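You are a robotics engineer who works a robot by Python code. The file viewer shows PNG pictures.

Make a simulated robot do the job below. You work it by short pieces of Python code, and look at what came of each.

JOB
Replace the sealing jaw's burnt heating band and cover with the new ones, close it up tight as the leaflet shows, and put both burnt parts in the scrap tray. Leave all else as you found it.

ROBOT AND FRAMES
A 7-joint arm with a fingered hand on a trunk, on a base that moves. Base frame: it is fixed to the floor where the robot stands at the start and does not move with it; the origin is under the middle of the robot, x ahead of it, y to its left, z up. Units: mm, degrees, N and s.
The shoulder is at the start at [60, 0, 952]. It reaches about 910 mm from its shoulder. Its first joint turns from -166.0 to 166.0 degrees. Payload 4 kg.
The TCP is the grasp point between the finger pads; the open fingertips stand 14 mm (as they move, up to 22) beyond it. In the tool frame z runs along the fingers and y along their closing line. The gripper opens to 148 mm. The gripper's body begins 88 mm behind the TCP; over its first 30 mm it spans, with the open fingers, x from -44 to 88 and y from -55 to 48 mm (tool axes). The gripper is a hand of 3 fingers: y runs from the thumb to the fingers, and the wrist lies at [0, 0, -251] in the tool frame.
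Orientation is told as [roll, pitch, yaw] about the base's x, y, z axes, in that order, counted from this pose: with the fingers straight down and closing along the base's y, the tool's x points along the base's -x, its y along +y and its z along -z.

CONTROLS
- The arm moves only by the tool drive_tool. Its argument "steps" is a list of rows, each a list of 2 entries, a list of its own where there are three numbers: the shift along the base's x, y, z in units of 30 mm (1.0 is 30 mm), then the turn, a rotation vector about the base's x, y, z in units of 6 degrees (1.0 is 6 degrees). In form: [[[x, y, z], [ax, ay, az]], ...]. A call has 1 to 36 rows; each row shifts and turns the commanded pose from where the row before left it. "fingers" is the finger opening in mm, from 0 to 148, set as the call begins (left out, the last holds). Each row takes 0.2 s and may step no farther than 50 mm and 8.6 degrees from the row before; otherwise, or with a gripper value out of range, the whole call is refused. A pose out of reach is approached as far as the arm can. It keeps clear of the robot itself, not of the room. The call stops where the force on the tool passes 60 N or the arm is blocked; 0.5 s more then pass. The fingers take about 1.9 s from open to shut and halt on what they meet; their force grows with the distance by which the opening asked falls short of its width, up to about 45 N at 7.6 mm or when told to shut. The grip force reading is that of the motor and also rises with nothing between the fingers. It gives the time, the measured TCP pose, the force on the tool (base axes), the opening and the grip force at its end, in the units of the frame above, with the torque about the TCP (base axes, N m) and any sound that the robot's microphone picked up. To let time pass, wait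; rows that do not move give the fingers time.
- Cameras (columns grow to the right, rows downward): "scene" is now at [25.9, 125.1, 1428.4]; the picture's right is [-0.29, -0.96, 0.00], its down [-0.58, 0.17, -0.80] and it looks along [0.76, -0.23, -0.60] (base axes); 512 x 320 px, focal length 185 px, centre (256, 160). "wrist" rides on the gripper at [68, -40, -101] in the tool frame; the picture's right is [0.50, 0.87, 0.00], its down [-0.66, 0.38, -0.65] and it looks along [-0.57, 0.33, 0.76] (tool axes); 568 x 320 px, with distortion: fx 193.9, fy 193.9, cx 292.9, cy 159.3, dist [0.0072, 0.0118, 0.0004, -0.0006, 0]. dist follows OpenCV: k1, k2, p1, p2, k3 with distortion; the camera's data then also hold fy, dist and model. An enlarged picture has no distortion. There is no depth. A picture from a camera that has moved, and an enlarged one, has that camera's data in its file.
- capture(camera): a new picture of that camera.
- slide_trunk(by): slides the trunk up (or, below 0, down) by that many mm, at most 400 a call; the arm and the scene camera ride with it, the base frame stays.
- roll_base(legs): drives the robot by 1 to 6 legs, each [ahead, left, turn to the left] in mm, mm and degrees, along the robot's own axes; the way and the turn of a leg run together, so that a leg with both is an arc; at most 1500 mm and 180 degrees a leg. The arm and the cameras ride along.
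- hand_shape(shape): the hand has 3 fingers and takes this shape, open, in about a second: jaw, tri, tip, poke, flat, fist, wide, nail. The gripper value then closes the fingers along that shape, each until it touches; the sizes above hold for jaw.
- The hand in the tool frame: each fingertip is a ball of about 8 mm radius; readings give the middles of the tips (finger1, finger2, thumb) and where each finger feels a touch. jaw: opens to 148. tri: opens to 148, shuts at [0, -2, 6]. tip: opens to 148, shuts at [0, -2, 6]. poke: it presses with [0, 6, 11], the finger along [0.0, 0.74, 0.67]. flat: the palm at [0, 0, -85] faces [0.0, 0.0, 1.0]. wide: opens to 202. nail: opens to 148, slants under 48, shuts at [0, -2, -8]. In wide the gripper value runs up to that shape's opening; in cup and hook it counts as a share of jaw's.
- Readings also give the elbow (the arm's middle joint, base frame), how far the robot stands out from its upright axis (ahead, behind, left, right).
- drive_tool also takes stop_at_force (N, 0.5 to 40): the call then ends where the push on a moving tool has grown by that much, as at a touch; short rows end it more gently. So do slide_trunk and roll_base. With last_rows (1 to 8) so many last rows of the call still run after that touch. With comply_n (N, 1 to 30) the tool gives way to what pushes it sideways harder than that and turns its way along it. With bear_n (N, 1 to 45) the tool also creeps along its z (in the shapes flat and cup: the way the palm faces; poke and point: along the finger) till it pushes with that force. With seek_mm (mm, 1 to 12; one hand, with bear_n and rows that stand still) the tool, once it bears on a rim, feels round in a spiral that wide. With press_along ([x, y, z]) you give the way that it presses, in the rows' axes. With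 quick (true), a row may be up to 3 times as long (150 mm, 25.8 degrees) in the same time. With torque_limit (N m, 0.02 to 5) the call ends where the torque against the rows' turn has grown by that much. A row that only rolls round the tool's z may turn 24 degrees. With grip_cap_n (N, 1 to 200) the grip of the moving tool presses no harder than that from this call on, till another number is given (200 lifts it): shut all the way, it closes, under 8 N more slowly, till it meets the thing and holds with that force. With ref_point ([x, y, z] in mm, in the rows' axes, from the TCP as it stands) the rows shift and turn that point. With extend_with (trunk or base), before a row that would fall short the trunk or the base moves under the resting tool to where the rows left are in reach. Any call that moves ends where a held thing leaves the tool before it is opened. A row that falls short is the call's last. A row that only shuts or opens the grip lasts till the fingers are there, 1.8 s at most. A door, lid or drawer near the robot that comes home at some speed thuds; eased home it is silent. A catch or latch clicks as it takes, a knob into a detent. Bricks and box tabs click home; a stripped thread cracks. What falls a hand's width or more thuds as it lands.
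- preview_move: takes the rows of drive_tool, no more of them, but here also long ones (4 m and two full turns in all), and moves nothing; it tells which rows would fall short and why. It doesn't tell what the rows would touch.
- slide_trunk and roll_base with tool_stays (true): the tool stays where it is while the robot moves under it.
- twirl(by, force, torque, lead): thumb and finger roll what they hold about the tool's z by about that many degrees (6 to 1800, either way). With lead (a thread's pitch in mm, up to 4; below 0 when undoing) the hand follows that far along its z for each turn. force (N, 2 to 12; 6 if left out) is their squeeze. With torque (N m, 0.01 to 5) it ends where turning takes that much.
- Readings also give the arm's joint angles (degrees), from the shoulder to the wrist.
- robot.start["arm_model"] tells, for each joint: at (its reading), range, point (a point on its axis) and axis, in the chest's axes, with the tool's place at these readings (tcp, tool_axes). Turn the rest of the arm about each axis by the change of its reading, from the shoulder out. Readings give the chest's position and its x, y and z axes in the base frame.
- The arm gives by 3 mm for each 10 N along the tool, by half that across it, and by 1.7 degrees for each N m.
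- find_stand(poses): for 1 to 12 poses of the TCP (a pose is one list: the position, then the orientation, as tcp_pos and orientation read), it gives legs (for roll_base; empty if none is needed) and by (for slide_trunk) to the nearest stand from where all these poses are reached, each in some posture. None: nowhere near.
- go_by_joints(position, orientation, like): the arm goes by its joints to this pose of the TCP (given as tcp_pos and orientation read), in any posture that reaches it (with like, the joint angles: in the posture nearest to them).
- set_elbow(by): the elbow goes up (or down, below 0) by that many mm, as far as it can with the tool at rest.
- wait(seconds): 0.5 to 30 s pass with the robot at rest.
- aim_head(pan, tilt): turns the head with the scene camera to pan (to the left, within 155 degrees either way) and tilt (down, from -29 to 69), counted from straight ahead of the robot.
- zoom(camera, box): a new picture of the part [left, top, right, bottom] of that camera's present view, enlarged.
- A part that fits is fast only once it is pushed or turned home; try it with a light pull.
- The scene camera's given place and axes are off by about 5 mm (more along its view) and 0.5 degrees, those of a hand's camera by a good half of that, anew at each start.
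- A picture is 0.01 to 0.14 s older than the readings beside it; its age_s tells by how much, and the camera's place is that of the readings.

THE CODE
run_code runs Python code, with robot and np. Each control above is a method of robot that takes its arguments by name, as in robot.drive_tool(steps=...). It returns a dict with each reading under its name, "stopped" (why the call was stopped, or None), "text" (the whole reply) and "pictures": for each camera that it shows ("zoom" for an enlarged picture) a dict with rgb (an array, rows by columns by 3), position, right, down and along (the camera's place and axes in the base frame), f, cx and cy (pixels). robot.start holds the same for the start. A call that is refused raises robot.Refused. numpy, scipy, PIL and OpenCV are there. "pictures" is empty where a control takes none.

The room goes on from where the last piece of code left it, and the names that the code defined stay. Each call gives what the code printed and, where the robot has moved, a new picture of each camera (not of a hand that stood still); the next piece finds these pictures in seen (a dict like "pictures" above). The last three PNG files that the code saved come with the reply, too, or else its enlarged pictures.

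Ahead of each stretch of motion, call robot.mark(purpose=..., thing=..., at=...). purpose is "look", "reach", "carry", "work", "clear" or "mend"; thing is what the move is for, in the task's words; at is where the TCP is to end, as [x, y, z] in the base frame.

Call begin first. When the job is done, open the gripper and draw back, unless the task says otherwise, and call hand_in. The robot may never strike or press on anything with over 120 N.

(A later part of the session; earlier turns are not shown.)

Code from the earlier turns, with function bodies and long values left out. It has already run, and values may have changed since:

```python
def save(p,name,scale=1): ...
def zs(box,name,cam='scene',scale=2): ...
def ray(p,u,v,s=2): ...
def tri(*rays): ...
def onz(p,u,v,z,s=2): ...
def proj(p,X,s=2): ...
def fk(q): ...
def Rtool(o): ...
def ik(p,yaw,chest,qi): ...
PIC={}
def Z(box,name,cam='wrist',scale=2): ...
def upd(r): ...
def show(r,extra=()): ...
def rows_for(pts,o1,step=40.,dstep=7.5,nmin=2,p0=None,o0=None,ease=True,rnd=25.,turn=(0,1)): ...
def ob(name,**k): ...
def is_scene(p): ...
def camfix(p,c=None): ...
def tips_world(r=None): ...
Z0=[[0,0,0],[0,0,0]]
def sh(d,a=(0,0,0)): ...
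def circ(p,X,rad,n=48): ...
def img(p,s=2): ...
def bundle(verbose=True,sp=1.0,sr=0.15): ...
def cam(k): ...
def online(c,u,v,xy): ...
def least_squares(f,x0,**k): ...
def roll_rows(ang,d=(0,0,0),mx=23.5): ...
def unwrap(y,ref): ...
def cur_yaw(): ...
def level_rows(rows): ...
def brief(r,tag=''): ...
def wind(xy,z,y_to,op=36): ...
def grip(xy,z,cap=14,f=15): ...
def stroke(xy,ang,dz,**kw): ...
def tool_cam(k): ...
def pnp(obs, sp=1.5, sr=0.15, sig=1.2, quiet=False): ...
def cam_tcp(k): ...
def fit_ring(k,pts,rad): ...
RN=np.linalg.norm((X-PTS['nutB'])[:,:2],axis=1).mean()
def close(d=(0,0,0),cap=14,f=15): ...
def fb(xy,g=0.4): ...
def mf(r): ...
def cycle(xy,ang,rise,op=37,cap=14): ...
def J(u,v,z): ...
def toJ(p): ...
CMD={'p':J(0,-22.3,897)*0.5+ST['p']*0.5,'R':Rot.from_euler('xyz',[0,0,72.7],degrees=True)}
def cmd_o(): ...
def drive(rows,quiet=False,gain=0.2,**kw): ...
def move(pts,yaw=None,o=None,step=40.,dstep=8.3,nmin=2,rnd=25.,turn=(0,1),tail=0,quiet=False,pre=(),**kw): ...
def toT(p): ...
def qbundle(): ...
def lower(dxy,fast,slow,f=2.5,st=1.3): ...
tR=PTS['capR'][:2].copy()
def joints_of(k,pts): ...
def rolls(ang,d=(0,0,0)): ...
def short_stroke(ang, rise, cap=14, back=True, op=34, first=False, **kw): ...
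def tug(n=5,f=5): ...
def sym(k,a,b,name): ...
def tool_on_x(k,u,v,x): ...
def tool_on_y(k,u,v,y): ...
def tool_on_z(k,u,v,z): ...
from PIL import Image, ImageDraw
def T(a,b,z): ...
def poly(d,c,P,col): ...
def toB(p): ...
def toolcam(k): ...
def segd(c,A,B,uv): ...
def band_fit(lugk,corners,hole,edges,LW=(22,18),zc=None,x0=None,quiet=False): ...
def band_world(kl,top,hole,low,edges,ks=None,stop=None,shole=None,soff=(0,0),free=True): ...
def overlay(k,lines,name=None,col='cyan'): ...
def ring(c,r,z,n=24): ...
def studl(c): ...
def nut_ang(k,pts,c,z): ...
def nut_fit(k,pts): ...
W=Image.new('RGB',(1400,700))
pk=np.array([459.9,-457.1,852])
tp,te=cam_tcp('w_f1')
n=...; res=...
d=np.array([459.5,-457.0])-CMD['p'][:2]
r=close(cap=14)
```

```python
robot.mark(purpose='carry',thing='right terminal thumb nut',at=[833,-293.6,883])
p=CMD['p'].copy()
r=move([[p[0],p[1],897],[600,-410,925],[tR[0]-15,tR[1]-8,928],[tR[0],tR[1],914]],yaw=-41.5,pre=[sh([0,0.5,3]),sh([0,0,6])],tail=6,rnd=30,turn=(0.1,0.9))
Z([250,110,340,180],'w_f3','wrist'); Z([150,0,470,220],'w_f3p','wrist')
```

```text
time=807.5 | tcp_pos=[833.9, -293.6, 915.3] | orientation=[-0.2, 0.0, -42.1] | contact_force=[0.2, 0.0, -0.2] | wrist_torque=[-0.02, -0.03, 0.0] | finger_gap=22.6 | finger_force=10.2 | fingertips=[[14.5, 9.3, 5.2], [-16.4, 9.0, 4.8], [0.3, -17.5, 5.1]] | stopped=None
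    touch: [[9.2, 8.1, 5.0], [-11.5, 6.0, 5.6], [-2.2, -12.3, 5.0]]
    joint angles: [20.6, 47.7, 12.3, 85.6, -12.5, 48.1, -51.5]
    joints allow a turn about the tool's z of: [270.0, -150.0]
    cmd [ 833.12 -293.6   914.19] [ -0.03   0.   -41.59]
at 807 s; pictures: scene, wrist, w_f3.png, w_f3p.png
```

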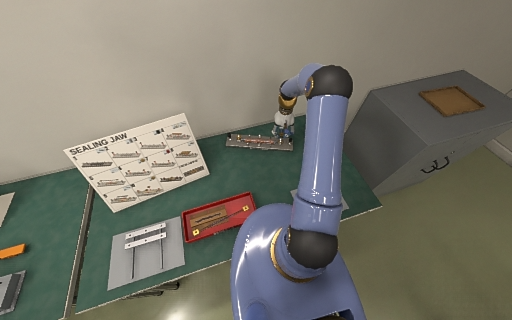

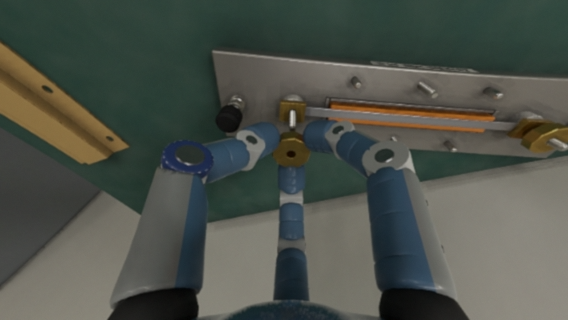

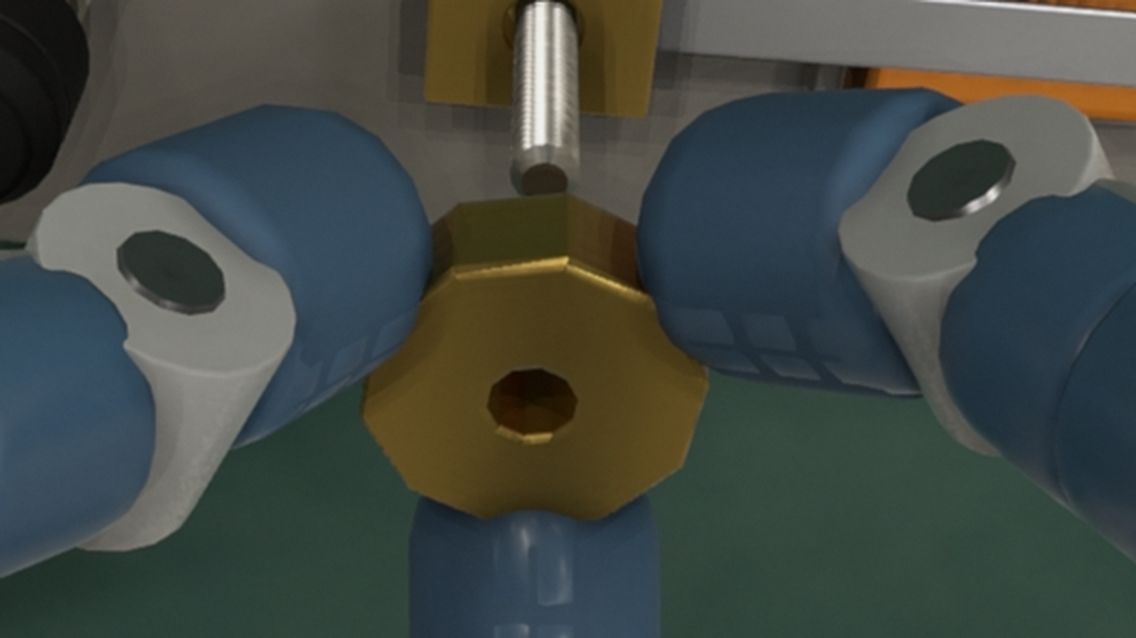

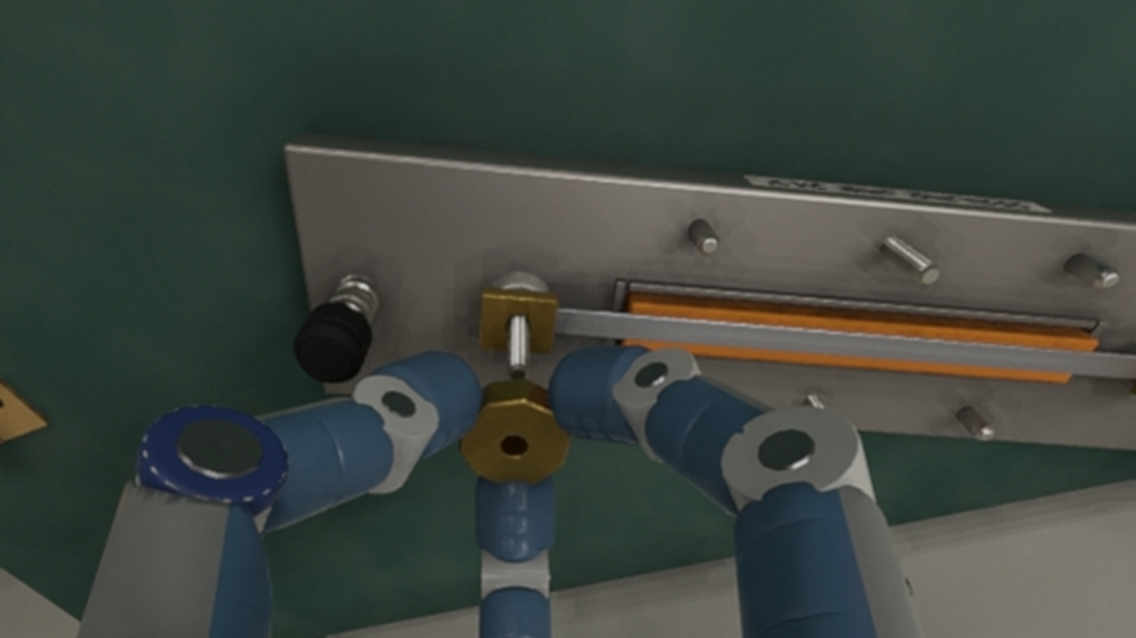

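```python
pnp([('w_f3p',(710,245),'pinFR'),('w_f3p',(931,276),'studF'),('w_f3p',(1111,279),'pinFL'),('w_f3p',(987,433),'pinBL'),('w_f3p',(286,147),'baseFR'),('w_f3',(544,180),np.r_[tR,886])])
tp,te=cam_tcp('w_f3'); print(tp,te)
n,res=fit_ring('w_f3',[(454,266),(568,257),(655,296),(707,380),(683,467),(596,521),(488,519),(405,486),(362,411)],RN); print(n,res.round(2))
print('bore',onz(cam('w_f3'),533,405,n[2]))
s=onz(cam('w_f3'),544.5,180.5,886); print('stud',s,onz(cam('w_f3'),546,26,859.6), tR)
```

```text
pose fix [-0.72 -0.16  0.56] [-0.08 -0.03 -0.01] res [-0.55 -0.12 -0.02 -1.23 -0.17  0.26 -0.12  1.62 -1.22  0.61  0.63 -0.25]
[ 833.97 -294.14  915.88] [ -0.33  -0.04 -42.14]
[ 835.23 -294.81  912.28] [ 0.19  0.02 -0.18 -0.12  0.17  0.2  -0.36  0.21 -0.15]
bore [ 835.71 -294.96  912.28]
stud [ 832.99 -293.66  886.  ] [ 832.38 -293.55  859.6 ] [ 832.98 -293.6 ]
at 807 s; pictures: none, as the robot has not moved
```

```python
rows=[sh([-2.0,1.0,-3]),sh([0,0,-3.5])]+[sh([0,0,-1.5])]*5+[sh([0,0,-3])]*5+[sh([0,0,-1.2])]*5+[Z0]
r=drive(rows,stop_at_force=4)
Z([250,110,340,180],'w_f4','wrist')
```

```text
time=811.6 | tcp_pos=[832.9, -293.7, 882.6] | orientation=[-0.1, 0.0, -42.1] | contact_force=[-0.4, -0.3, 0.0] | wrist_torque=[0.0, -0.01, 0.0] | finger_gap=23.0 | finger_force=13.8 | fingertips=[[14.5, 9.3, 5.2], [-16.4, 9.0, 4.8], [-0.3, -17.6, 4.2]] | stopped=stopped in row 18: the force on the tool changed by as much as was asked; the commanded pose now lies on the row's line, as far along as the tool got
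    touch: [[9.9, 7.5, 5.6], [-11.1, 5.5, 5.0], [-0.9, -12.0, 5.0]]
    joint angles: [20.1, 51.0, 11.6, 86.1, -13.2, 44.3, -50.9]
    joints allow a turn about the tool's z of: [270.0, -150.0]
    stopped in row 18: the force on the tool changed by as much as was asked; the commanded pose now lies on the row's line, as far along as the tool got
    cmd [ 832.9 -293.7  882.6] [ -0.03   0.   -41.59]
at 812 s; pictures: scene, wrist, w_f4.png
```

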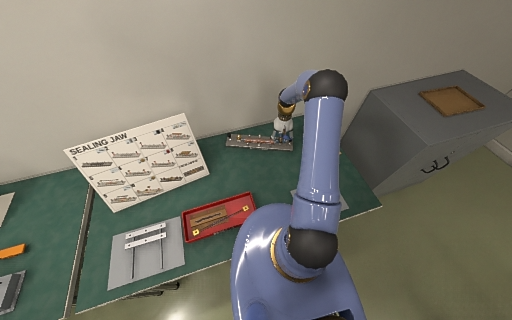

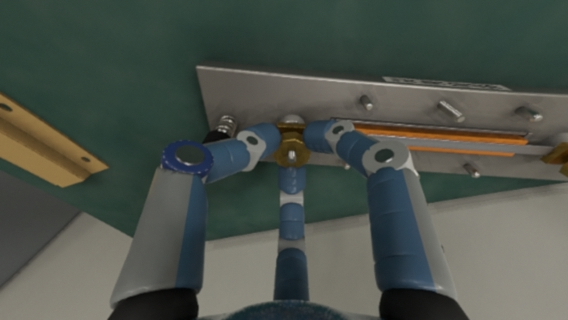

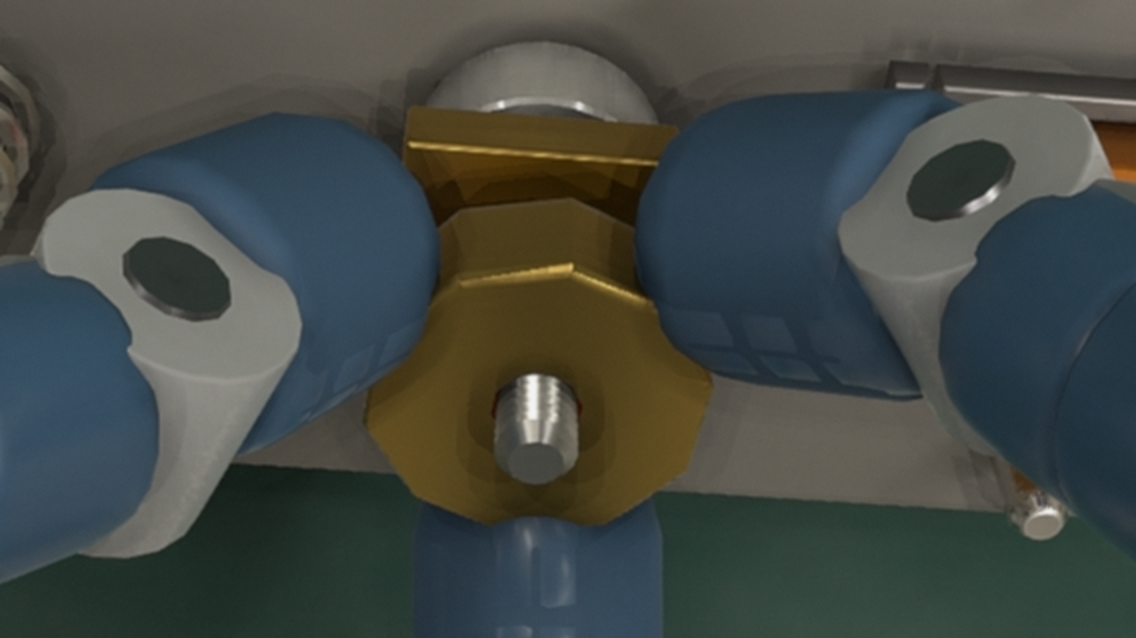

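```python
robot.mark(purpose='work',thing='right terminal thumb nut',at=[833,-293.6,877.5])
r=drive([sh([0,0,-0.6])]+rolls(-70,[0,0,-0.2]),quiet=True,gain=0.1,torque_limit=0.25); brief(r)
for i in range(5):
    r=short_stroke(-70,-0.3,torque_limit=0.25)
    if r['stopped']: break
print(CMD['p'],cmd_o())
Z([250,110,340,180],'w_f5','wrist')
```

```text
t 812.9 p [ 833.4 -293.6  883.6] o [  -0.3   -0.2 -112.2] F [ 0.   2.3 -2.2] Tz 0.03 gap 22.6 13.6  []
t 818.9 p [ 832.7 -292.8  882.4] yaw -112.4 Fg [ 0.62 -0.29 -0.01] F [ 1.5 -0.8  0. ] Tz 0.02 gap 22.8 22.6 ff 9.5  
t 823.9 p [ 832.3 -292.   882.3] yaw -112.4 Fg [-0.59  0.12  0.27] F [ 2.6  2.1 -0.1] Tz 0.03 gap 21.5 21.4 ff 13.2  
t 829.0 p [ 832.3 -293.8  881.6] yaw -112.2 Fg [-0.04 -0.32  0.13] F [-0.6 -0.5  0.2] Tz 0.02 gap 22.9 22.2 ff 14.5  
t 834.5 p [ 832.7 -292.3  880. ] yaw -112.1 Fg [-0.28  0.28  0.19] F [ 0.   2.2 -0.6] Tz 0.04 gap 22.9 22.9 ff 14.2  
t 839.7 p [ 833.5 -295.   880.4] yaw -112.3 Fg [ 0.4  -0.15 -0.2 ] F [ 1.  -0.3  0.3] Tz 0.04 gap 23.1 23.2 ff 9.4  
[ 832.77 -293.45  880.67] [  -0.3    -0.01 -111.98]
at 840 s; pictures: scene, wrist, w_f5.png
```

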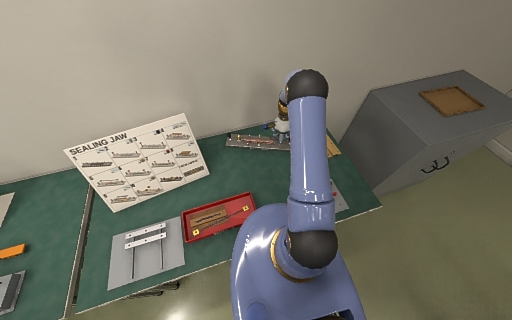

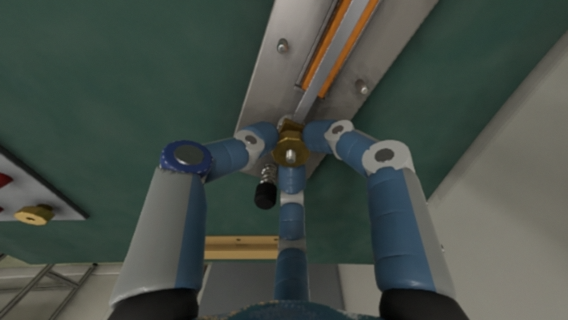

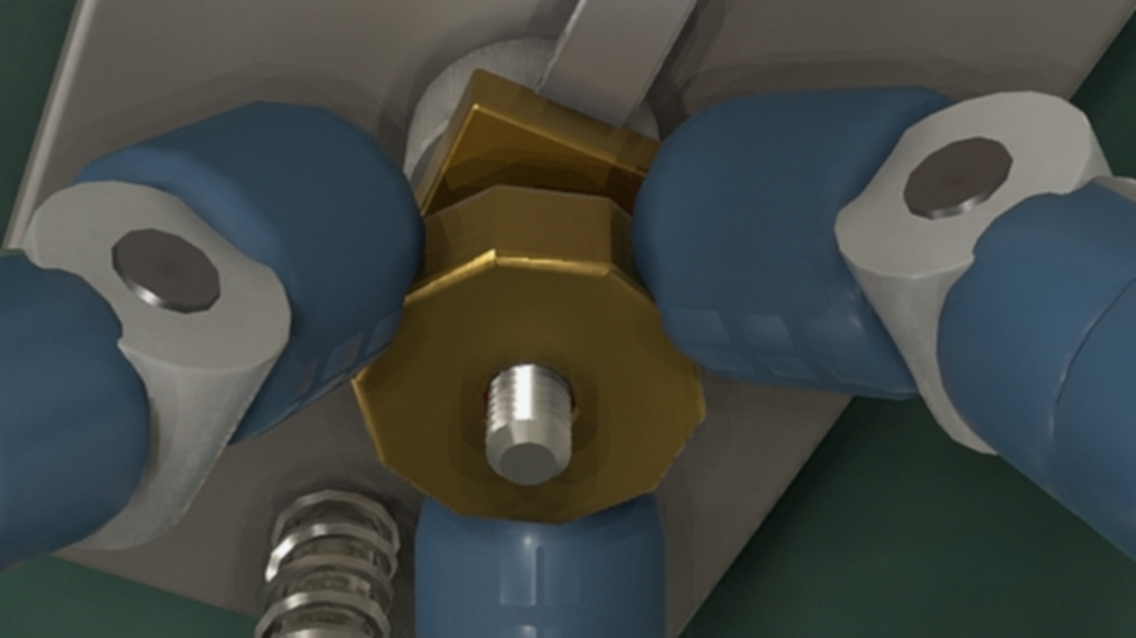

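```python
for i in range(20):
    r=short_stroke(-70,-0.18,torque_limit=0.25)
    if r['stopped'] or abs(r['wrist_torque'][2])>0.1: break
print(i,CMD['p'],cmd_o())
Z([250,110,340,180],'w_f6','wrist')
```

```text
t 844.7 p [ 832.  -291.5  881.1] yaw -112.3 Fg [-0.4   0.04  0.2 ] F [-0.9 -0.7 -0.2] Tz 0.03 gap 21.8 22.1 ff 13.8  
t 849.7 p [ 834.  -293.6  880.3] yaw -112.3 Fg [ 1.12 -0.1   0.25] F [ 2.3 -0.4  0.4] Tz 0.06 gap 22.9 22.9 ff 14.3  
t 855.3 p [ 833.3 -292.8  879.5] yaw -112.1 Fg [-0.34 -0.1   0.04] F [ 1.3  1.6 -0.1] Tz 0.01 gap 23.1 23.1 ff 13.4  
t 860.1 p [ 832.3 -293.9  879.1] yaw -112.3 Fg [ 0.44 -0.37  0.11] F [ 0.2 -1.  -0.4] Tz 0.02 gap 20.9 20.8 ff 10.2  
t 865.0 p [ 833.  -292.4  879.4] yaw -112.3 Fg [-0.3   0.54  0.08] F [ 0.3  2.3 -0.2] Tz 0.02 gap 21.5 21.6 ff 13.9  
t 870.1 p [ 832.7 -293.   878.1] yaw -112.3 Fg [0.25 0.21 0.22] F [ 2.2 -0.5 -0.5] Tz 0.02 gap 22.7 22.6 ff 13.9  
t 875.8 p [ 832.3 -292.5  878. ] yaw -112.3 Fg [0.61 0.19 0.08] F [-0.9  1.3  0. ] Tz -0.01 gap 22.5 22.6 ff 13.7  
t 880.8 p [ 833.4 -292.6  878.6] yaw -112.6 Fg [1.05 0.04 0.23] F [2.5 0.3 0.3] Tz -0.01 gap 22.6 22.8 ff 14.2  
t 885.8 p [ 832.9 -293.3  877.6] yaw -112.1 Fg [-0.37  0.16  0.03] F [-0.8  0.9 -0.4] Tz 0.04 gap 22.8 22.8 ff 14.4  
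t 890.6 p [ 832.8 -293.6  879.3] yaw -112.1 Fg [0.4  0.03 0.17] F [ 0.   0.1 -0.2] Tz 0.06 gap 21.8 23.5 ff 13.8  
t 895.4 p [ 832.7 -292.2  878.2] yaw -112.0 Fg [-0.23 -0.15  0.05] F [-0.1  2.   0. ] Tz 0.04 gap 22.2 21.5 ff 14.2  
t 900.5 p [ 832.8 -292.5  878.5] yaw -112.3 Fg [ 0.43  0.31 -0.03] F [ 2.3 -1.3  0.2] Tz 0.01 gap 22.7 22.7 ff 14.2  
t 905.2 p [ 832.8 -292.3  878.4] yaw -112.3 Fg [ 0.27 -0.09  0.05] F [ 2.3  0.6 -0.8] Tz 0.02 gap 22.2 22.4 ff 9.7  
t 909.9 p [ 832.3 -293.6  878.2] yaw -111.9 Fg [ 0.6   0.18 -0.04] F [ 0.5  0.  -0.3] Tz 0.03 gap 23.2 22.8 ff 9.8  
t 914.6 p [ 834.  -293.3  877.2] yaw -112.3 Fg [-0.18  0.28 -0.1 ] F [0.1 2.8 1.1] Tz 0.08 gap 22.2 22.1 ff 13.9  
t 919.6 p [ 832.3 -294.4  877.7] yaw -112.3 Fg [0.06 0.06 0.05] F [-1.5 -2.7 -0.3] Tz 0.09 gap 23.1 23.0 ff 14.0  
t 924.4 p [ 834.2 -291.1  876.8] yaw -112.2 Fg [-0.27  0.07 -0.06] F [4.9 3.6 0.5] Tz 0.18 gap 23.0 23.0 ff 13.5  
16 [ 832.91 -293.1   877.17] [  -0.39    0.01 -112.02]
at 924 s; pictures: scene, wrist, w_f6.png
```

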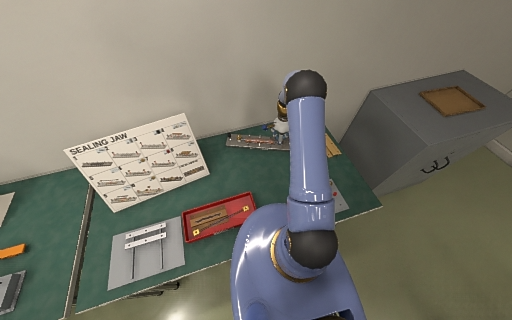

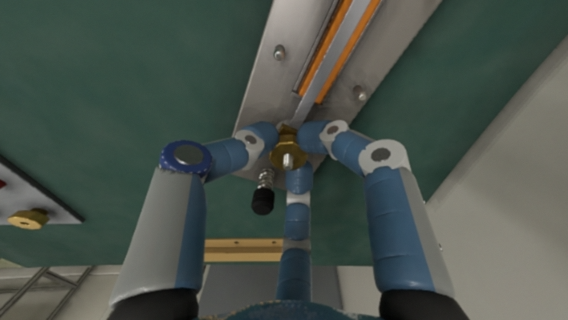

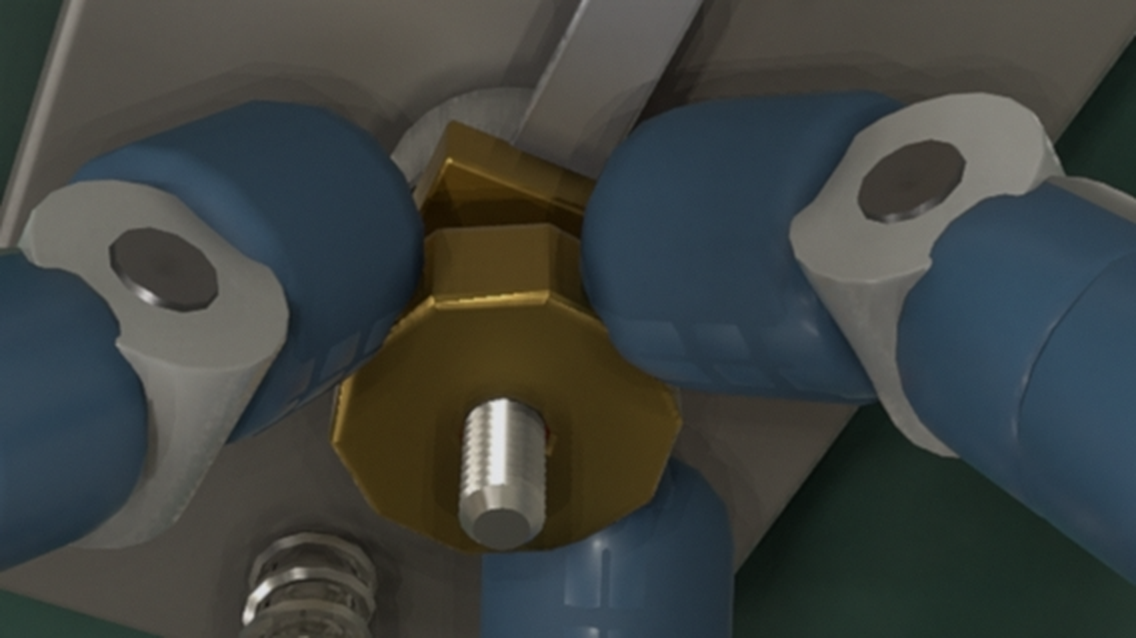

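```python
r=drive([sh([0,-0.4,0.3])]+rolls(70.3),fingers=34,quiet=True,gain=0.1)
Z([250,110,340,180],'w_f7','wrist')
r=drive([Z0,Z0,Z0],fingers=12,grip_cap_n=26,quiet=True,gain=0.1); brief(r,'grip')
r=drive([sh([0,0,0],[0,0,-5])]*14+[Z0,Z0],torque_limit=0.45)
Z([250,110,340,180],'w_f8','wrist')
```

```text
grip t 928.6 p [ 833.7 -293.8  877.1] o [ -0.2   0.1 -41.8] F [0.94 1.3  0.17] Tz 0.01 gap 24.1 18.5  []
time=933.6 | tcp_pos=[833.1, -290.7, 877.6] | orientation=[0.0, 0.2, -110.9] | contact_force=[1.0, 6.0, 0.6] | wrist_torque=[-0.05, 0.02, 0.45] | finger_gap=23.5 | finger_force=26.4 | fingertips=[[13.4, 4.1, 3.9], [-16.9, 9.2, 5.1], [-0.2, -15.8, 4.0]] | stopped=None
    mean force: [1.29, 6.09, 0.18]
    touch: [[10.0, 4.1, 4.6], [-14.2, 5.5, 5.5], [0.6, -11.0, 3.9]]
    joint angles: [9.3, 51.1, -4.5, 86.0, 5.4, 43.1, 5.1]
    joints allow a turn about the tool's z of: [200.0, -220.0]
    cmd [ 832.9  -293.52  877.49] [  -0.35    0.03 -111.71]
at 934 s; pictures: scene, wrist, w_f7.png, w_f8.png
```

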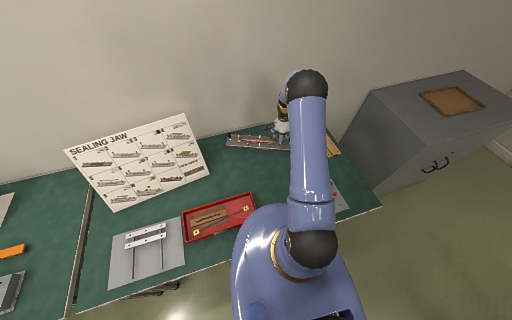

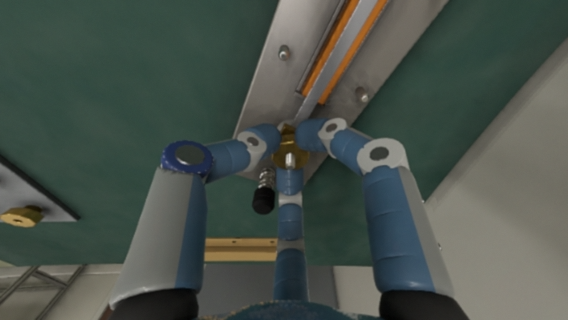

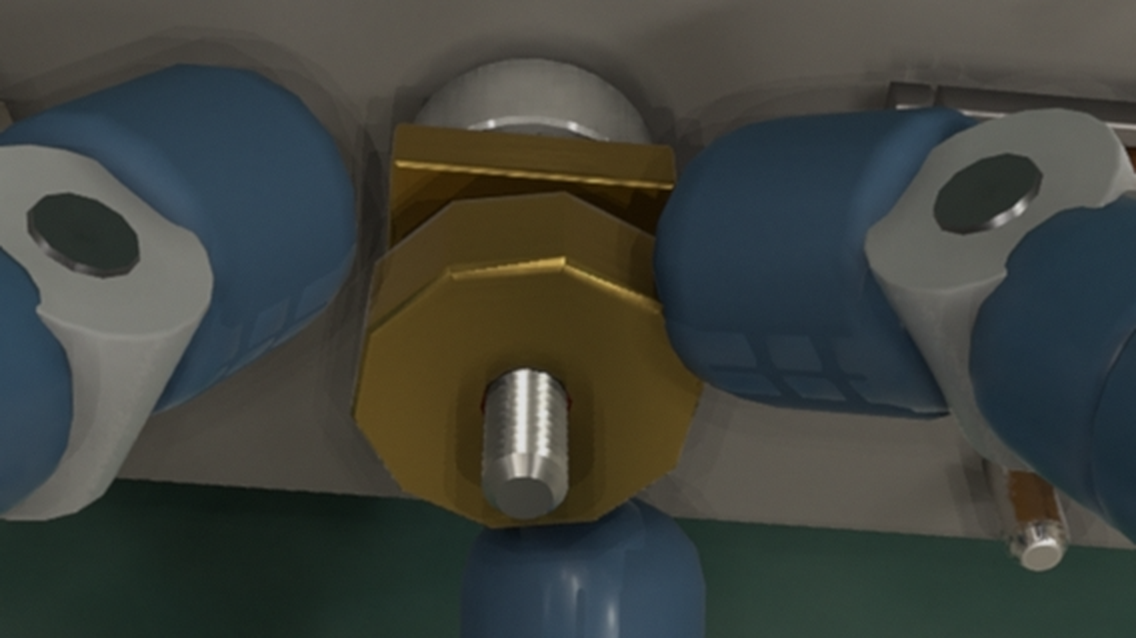

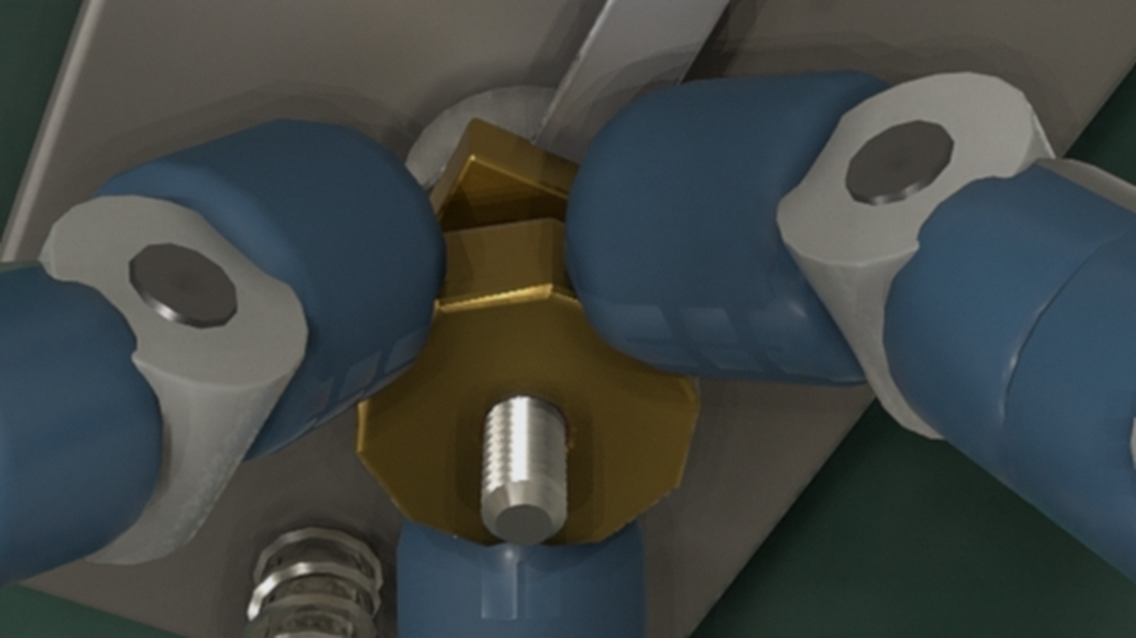

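```python
r=drive([sh([0,0,0],[0,0,3]),Z0]+rolls(57),fingers=35,quiet=True,gain=0.1)
Z([250,110,340,180],'w_f9','wrist')
r=drive([Z0,Z0,Z0,Z0],fingers=12,grip_cap_n=32,quiet=True,gain=0.1); brief(r,'grip')
r=drive([sh([0,0,0],[0,0,-4])]*14+[Z0,Z0],torque_limit=0.52)
Z([250,110,340,180],'w_f10','wrist')
```

```text
grip t 937.9 p [ 832.9 -293.3  877.4] o [ -0.3  -0.3 -52. ] F [-1.32  0.61  0.12] Tz -0.03 gap 28.3 32.3  []
time=941.3 | tcp_pos=[833.7, -292.1, 878.0] | orientation=[0.0, -0.3, -85.8] | contact_force=[5.2, -1.2, -0.1] | wrist_torque=[0.04, 0.08, 0.4] | finger_gap=28.5 | finger_force=31.8 | fingertips=[[11.9, 9.9, 2.5], [-14.0, 11.7, 4.1], [0.2, -17.1, 3.3]] | stopped=stopped in row 10: the torque grew by the amount asked; the commanded pose is now the measured one
    touch: [[7.8, 7.1, 3.1], [-10.5, 6.8, 4.6], [1.8, -12.6, 3.0]]
    joint angles: [12.9, 51.0, 1.1, 86.0, -1.6, 42.9, -15.1]
    joints allow a turn about the tool's z of: [220.0, -190.0]
    stopped in row 10: the torque grew by the amount asked; the commanded pose is now the measured one
    cmd [ 833.7 -292.1  878. ] [ -0.33  -0.03 -85.8 ]
at 941 s; pictures: scene, wrist, w_f9.png, w_f10.png
```

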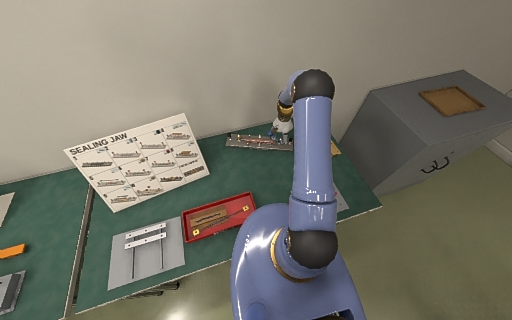

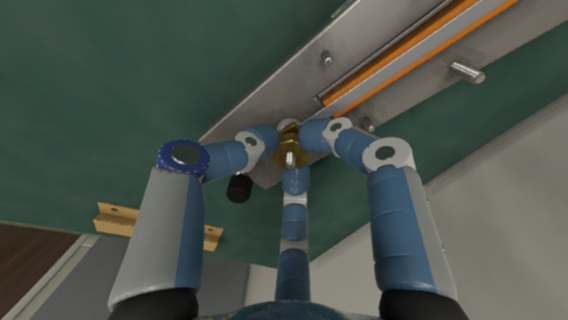

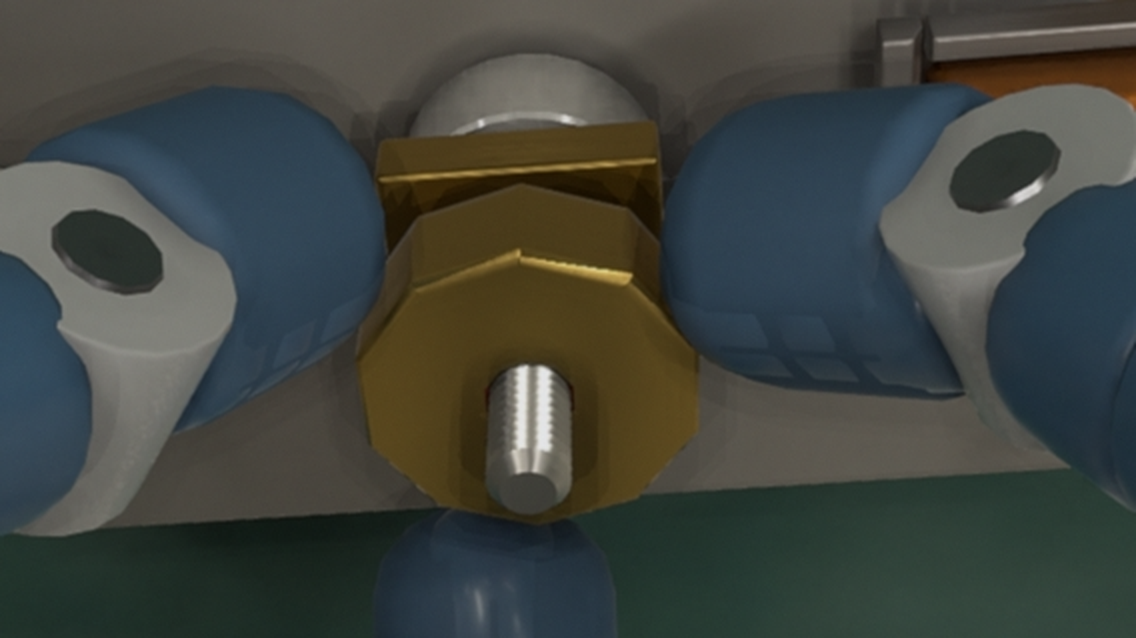

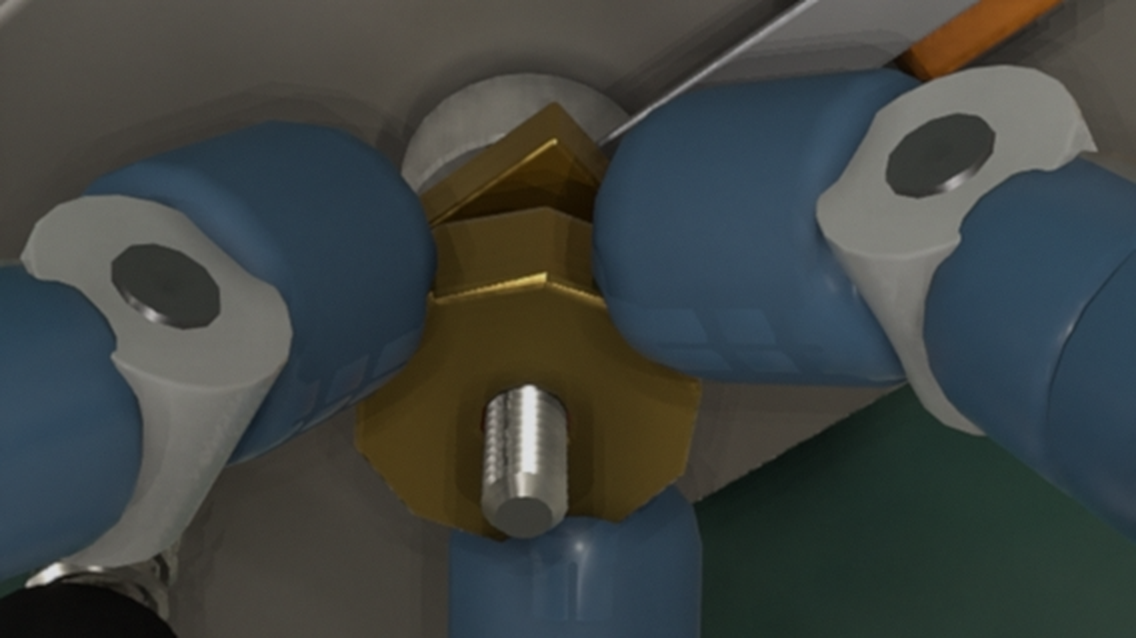

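```python
for k,pts,tip in [('w_f6',[(434,304),(550,291),(682,422),(655,497),(372,517),(332,441)],(502,527)),('w_f7',[(450,268),(565,259),(370,338),(353,415),(402,491),(497,528),(680,467)],(525,497)),('w_f8',[(440,303),(550,286),(700,404),(682,486),(398,513),(358,443)],(523,523)),('w_f9',[(520,250),(631,272),(414,284),(358,358),(370,445),(540,524),(640,496),(698,427)],(527,492)),('w_f10',[(432,297),(545,273),(699,381),(686,474),(620,521),(412,514),(357,445)],(523,516))]:
    n,a,res=nut_fit(k,pts); s=online(cam(k),*tip,n); print(k,n,a,'protr',round(s[2]-n[2],2))
```

```text
w_f6 [ 832.99 -293.67  875.56] [11.4 11.2 12.8 14.6 10.1 10.3] protr 9.92
w_f7 [ 833.41 -293.44  876.76] [12.2 12.7 14.4 11.4 11.9 12.5 13.3] protr 10.27
w_f8 [ 832.89 -294.7   874.48] [18.3 19.4 19.4 18.9 12.5 14.6] protr 10.19
w_f9 [ 832.65 -293.24  874.77] [16.6 17.4 16.6 16.2 17.5 16.7 17.9 18.4] protr 10.53
w_f10 [ 833.68 -294.92  875.23] [10.3  9.8 13.5  9.1 14.2  9.1  9.5] protr 10.5
at 941 s; pictures: none, as the robot has not moved
```

```python
robot.mark(purpose='clear',thing='right terminal thumb nut',at=[833,-293.6,915])
r=drive([sh([-0.7,-1.2,0],[0,0,2]),Z0,Z0,sh([0,0,4]),sh([0,0,10])],fingers=33,grip_cap_n=16,quiet=True,gain=0)
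pk=np.array([554.2,-397.0,853])
robot.mark(purpose='reach',thing='right red cap',at=pk.tolist())
r=move([[831,-295,920],[pk[0]+15,pk[1]+5,905],[pk[0],pk[1],873]],yaw=-84,fingers=26,tail=8,rnd=35)
Z([225,75,365,195],'w_g1','wrist'); Z([150,0,470,180],'w_g1p','wrist')
```

```text
time=946.1 | tcp_pos=[552.6, -399.0, 873.6] | orientation=[0.1, -0.3, -84.8] | contact_force=[0.3, 0.2, -0.6] | wrist_torque=[-0.03, -0.04, 0.01] | finger_gap=26.0 | finger_force=0.1 | fingertips=[[18.5, 10.1, 6.4], [-18.2, 10.6, 6.3], [0.5, -21.5, 6.2]] | stopped=None
    joint angles: [43.9, 30.7, 1.5, 134.2, -3.3, 14.8, -44.4]
    joints allow a turn about the tool's z of: [280.0, -190.0]
    cmd [ 553.96 -397.3   873.09] [  0.01  -0.05 -84.12]
at 946 s; pictures: scene, wrist, w_g1.png, w_g1p.png
```

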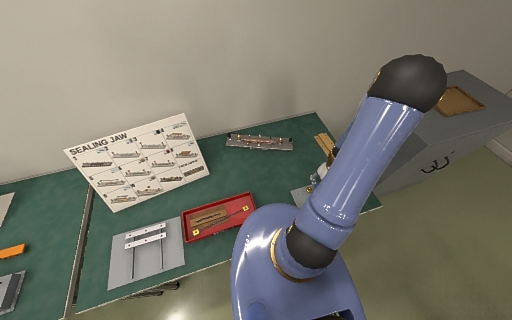

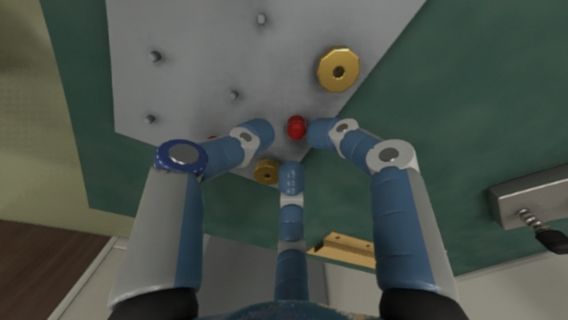

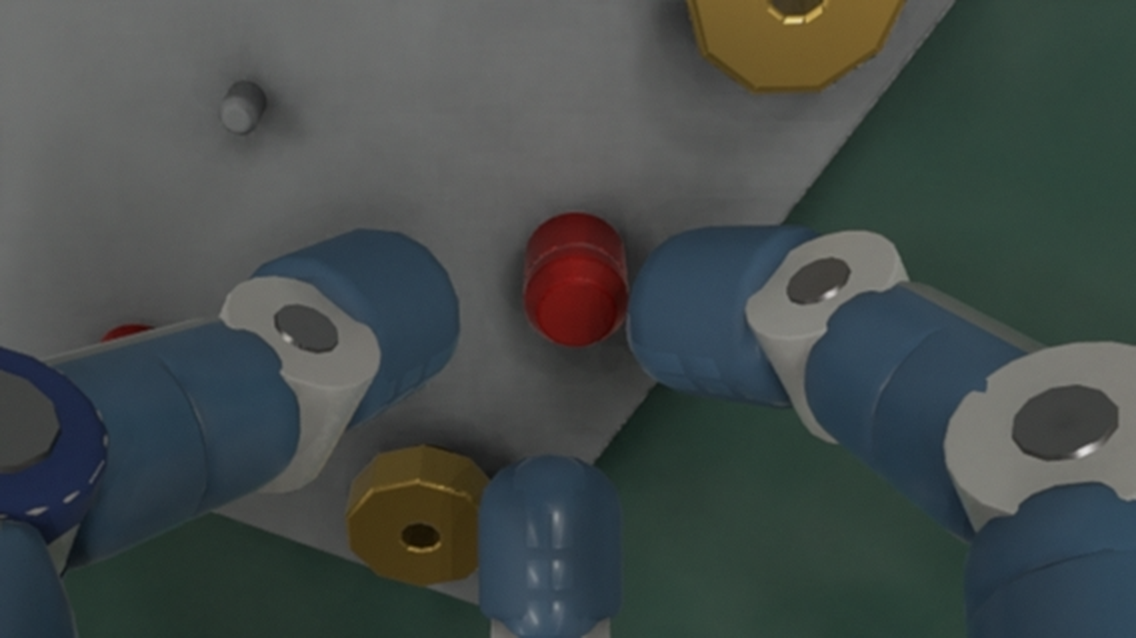

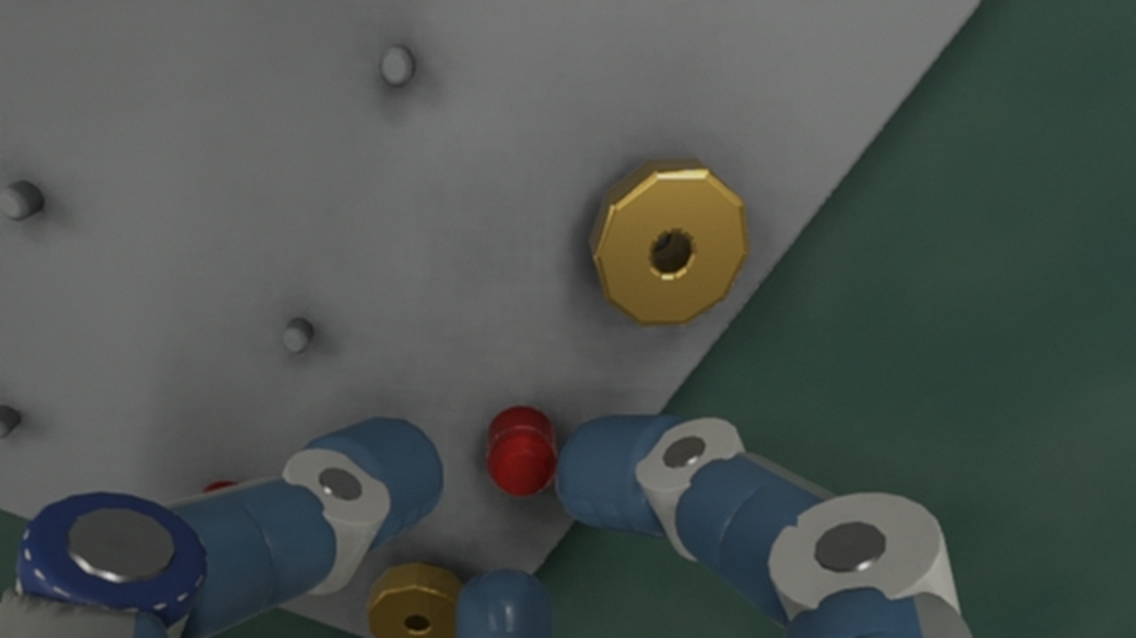

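```python
pnp([('w_g1p',(395,67),'peg5'),('w_g1p',(295,338),'peg6'),('w_g1p',(13,204),'peg10')])
tp,te=cam_tcp('w_g1'); n=onz(cam('w_g1'),577,312,851.3); print(tp,n,CMD['p'])
d=(n[:2]-CMD['p'][:2])*0.5+(n[:2]-tp[:2])*0.3
r=lower(d,CMD['p'][2]-853.0-4,4,f=4)
r=drive([Z0]*5,fingers=4,grip_cap_n=16)
Z([250,110,340,180],'w_g2','wrist')
```

```text
pose fix [-1.52 -0.1   0.46] [-0.01  0.02 -0.01] res [ 0.08 -0.41 -0.69  0.49  0.37 -0.01]
[ 552.53 -399.58  874.5 ] [ 554.55 -396.12  851.3 ] [ 553.96 -397.3   873.09]
time=948.1 | tcp_pos=[553.3, -396.3, 853.2] | orientation=[0.1, -0.3, -84.8] | contact_force=[0.0, -0.5, 0.4] | wrist_torque=[-0.01, -0.01, 0.02] | finger_gap=26.0 | finger_force=0.0 | fingertips=[[18.5, 10.1, 6.4], [-18.2, 10.6, 6.3], [0.5, -21.5, 6.2]] | stopped=None
    joint angles: [43.1, 34.3, 1.1, 133.9, -3.4, 11.4, -43.8]
    joints allow a turn about the tool's z of: [290.0, -190.0]
    cmd [ 554.55 -395.8   853.04] [  0.03  -0.1  -84.26]
time=950.0 | tcp_pos=[553.3, -396.1, 853.1] | orientation=[0.1, -0.3, -84.8] | contact_force=[0.0, 1.5, -0.1] | wrist_torque=[0.0, 0.0, -0.02] | finger_gap=11.8 | finger_force=16.4 | fingertips=[[10.1, 6.4, 5.3], [-11.8, 7.4, 5.0], [-0.5, -12.3, 5.1]] | stopped=None
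    mean force: [0.03, 0.39, 0.25]
    touch: [[5.4, 3.5, 5.6], [-6.5, 4.4, 5.3], [-1.0, -6.9, 4.9]]
    joint angles: [43.1, 34.3, 1.1, 133.9, -3.4, 11.4, -43.8]
    joints allow a turn about the tool's z of: [290.0, -190.0]
    cmd [ 554.3  -395.86  853.05] [  0.05  -0.14 -84.36]
at 950 s; pictures: scene, wrist, w_g2.png
```

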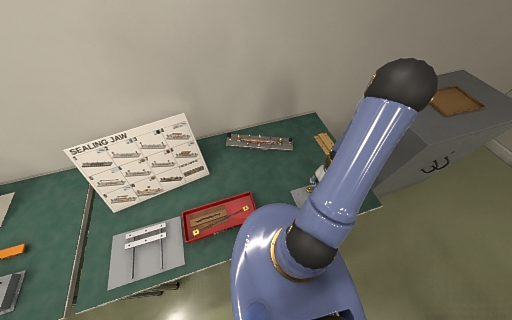

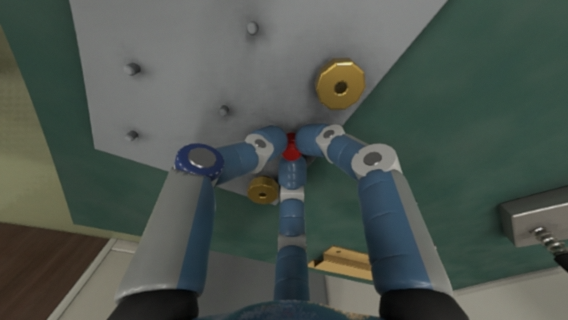

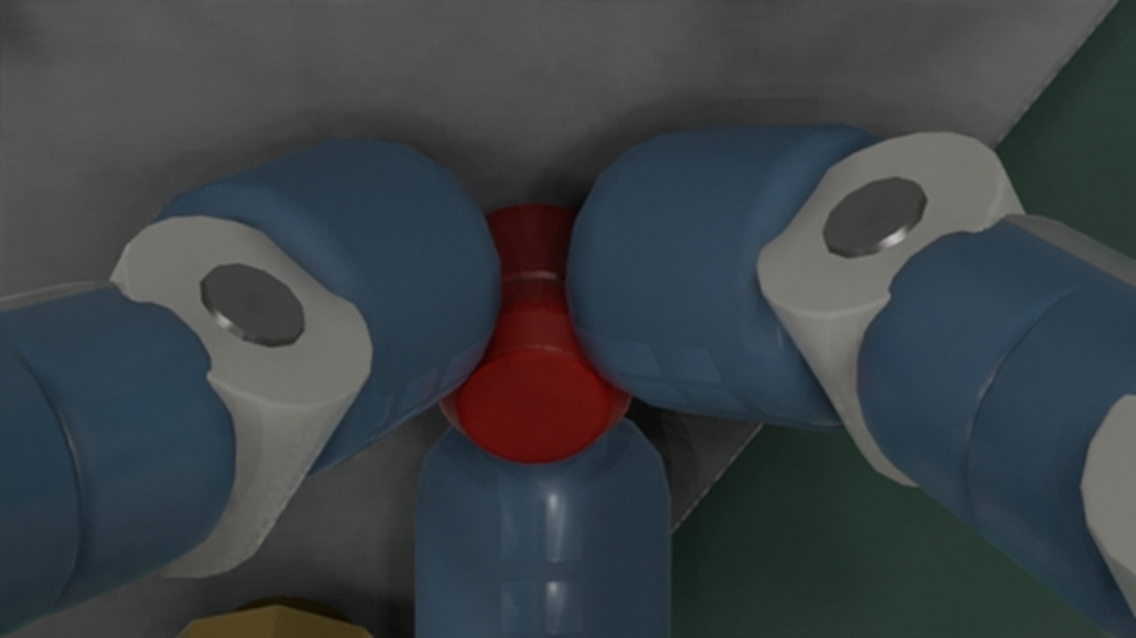

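```python
robot.mark(purpose='carry',thing='right red cap',at=[833,-293.6,895])
p=CMD['p'].copy()
r=move([[p[0],p[1],895],[680,-350,926],[tR[0]-12,tR[1]-5,928],[tR[0],tR[1],914]],yaw=-84,pre=[sh([0,0,3]),sh([0,0,6])],tail=6,rnd=30,step=36)
Z([250,100,340,180],'w_g3','wrist'); Z([150,0,470,220],'w_g3p','wrist')
```

```text
time=953.7 | tcp_pos=[833.5, -295.2, 915.8] | orientation=[0.1, 0.0, -84.8] | contact_force=[0.0, -0.2, 0.4] | wrist_torque=[-0.03, -0.01, 0.02] | finger_gap=11.4 | finger_force=16.3 | fingertips=[[10.1, 6.4, 5.3], [-12.6, 6.3, 5.6], [-0.5, -12.3, 5.1]] | stopped=None
    touch: [[5.2, 3.0, 5.4], [-8.6, 4.7, 4.3], [-1.5, -7.0, 4.6]]
    joint angles: [13.9, 46.7, 1.9, 86.3, -1.7, 46.8, -16.4]
    joints allow a turn about the tool's z of: [230.0, -190.0]
    cmd [ 833.06 -293.84  914.27] [  0.01  -0.   -84.12]
at 954 s; pictures: scene, wrist, w_g3.png, w_g3p.png
```

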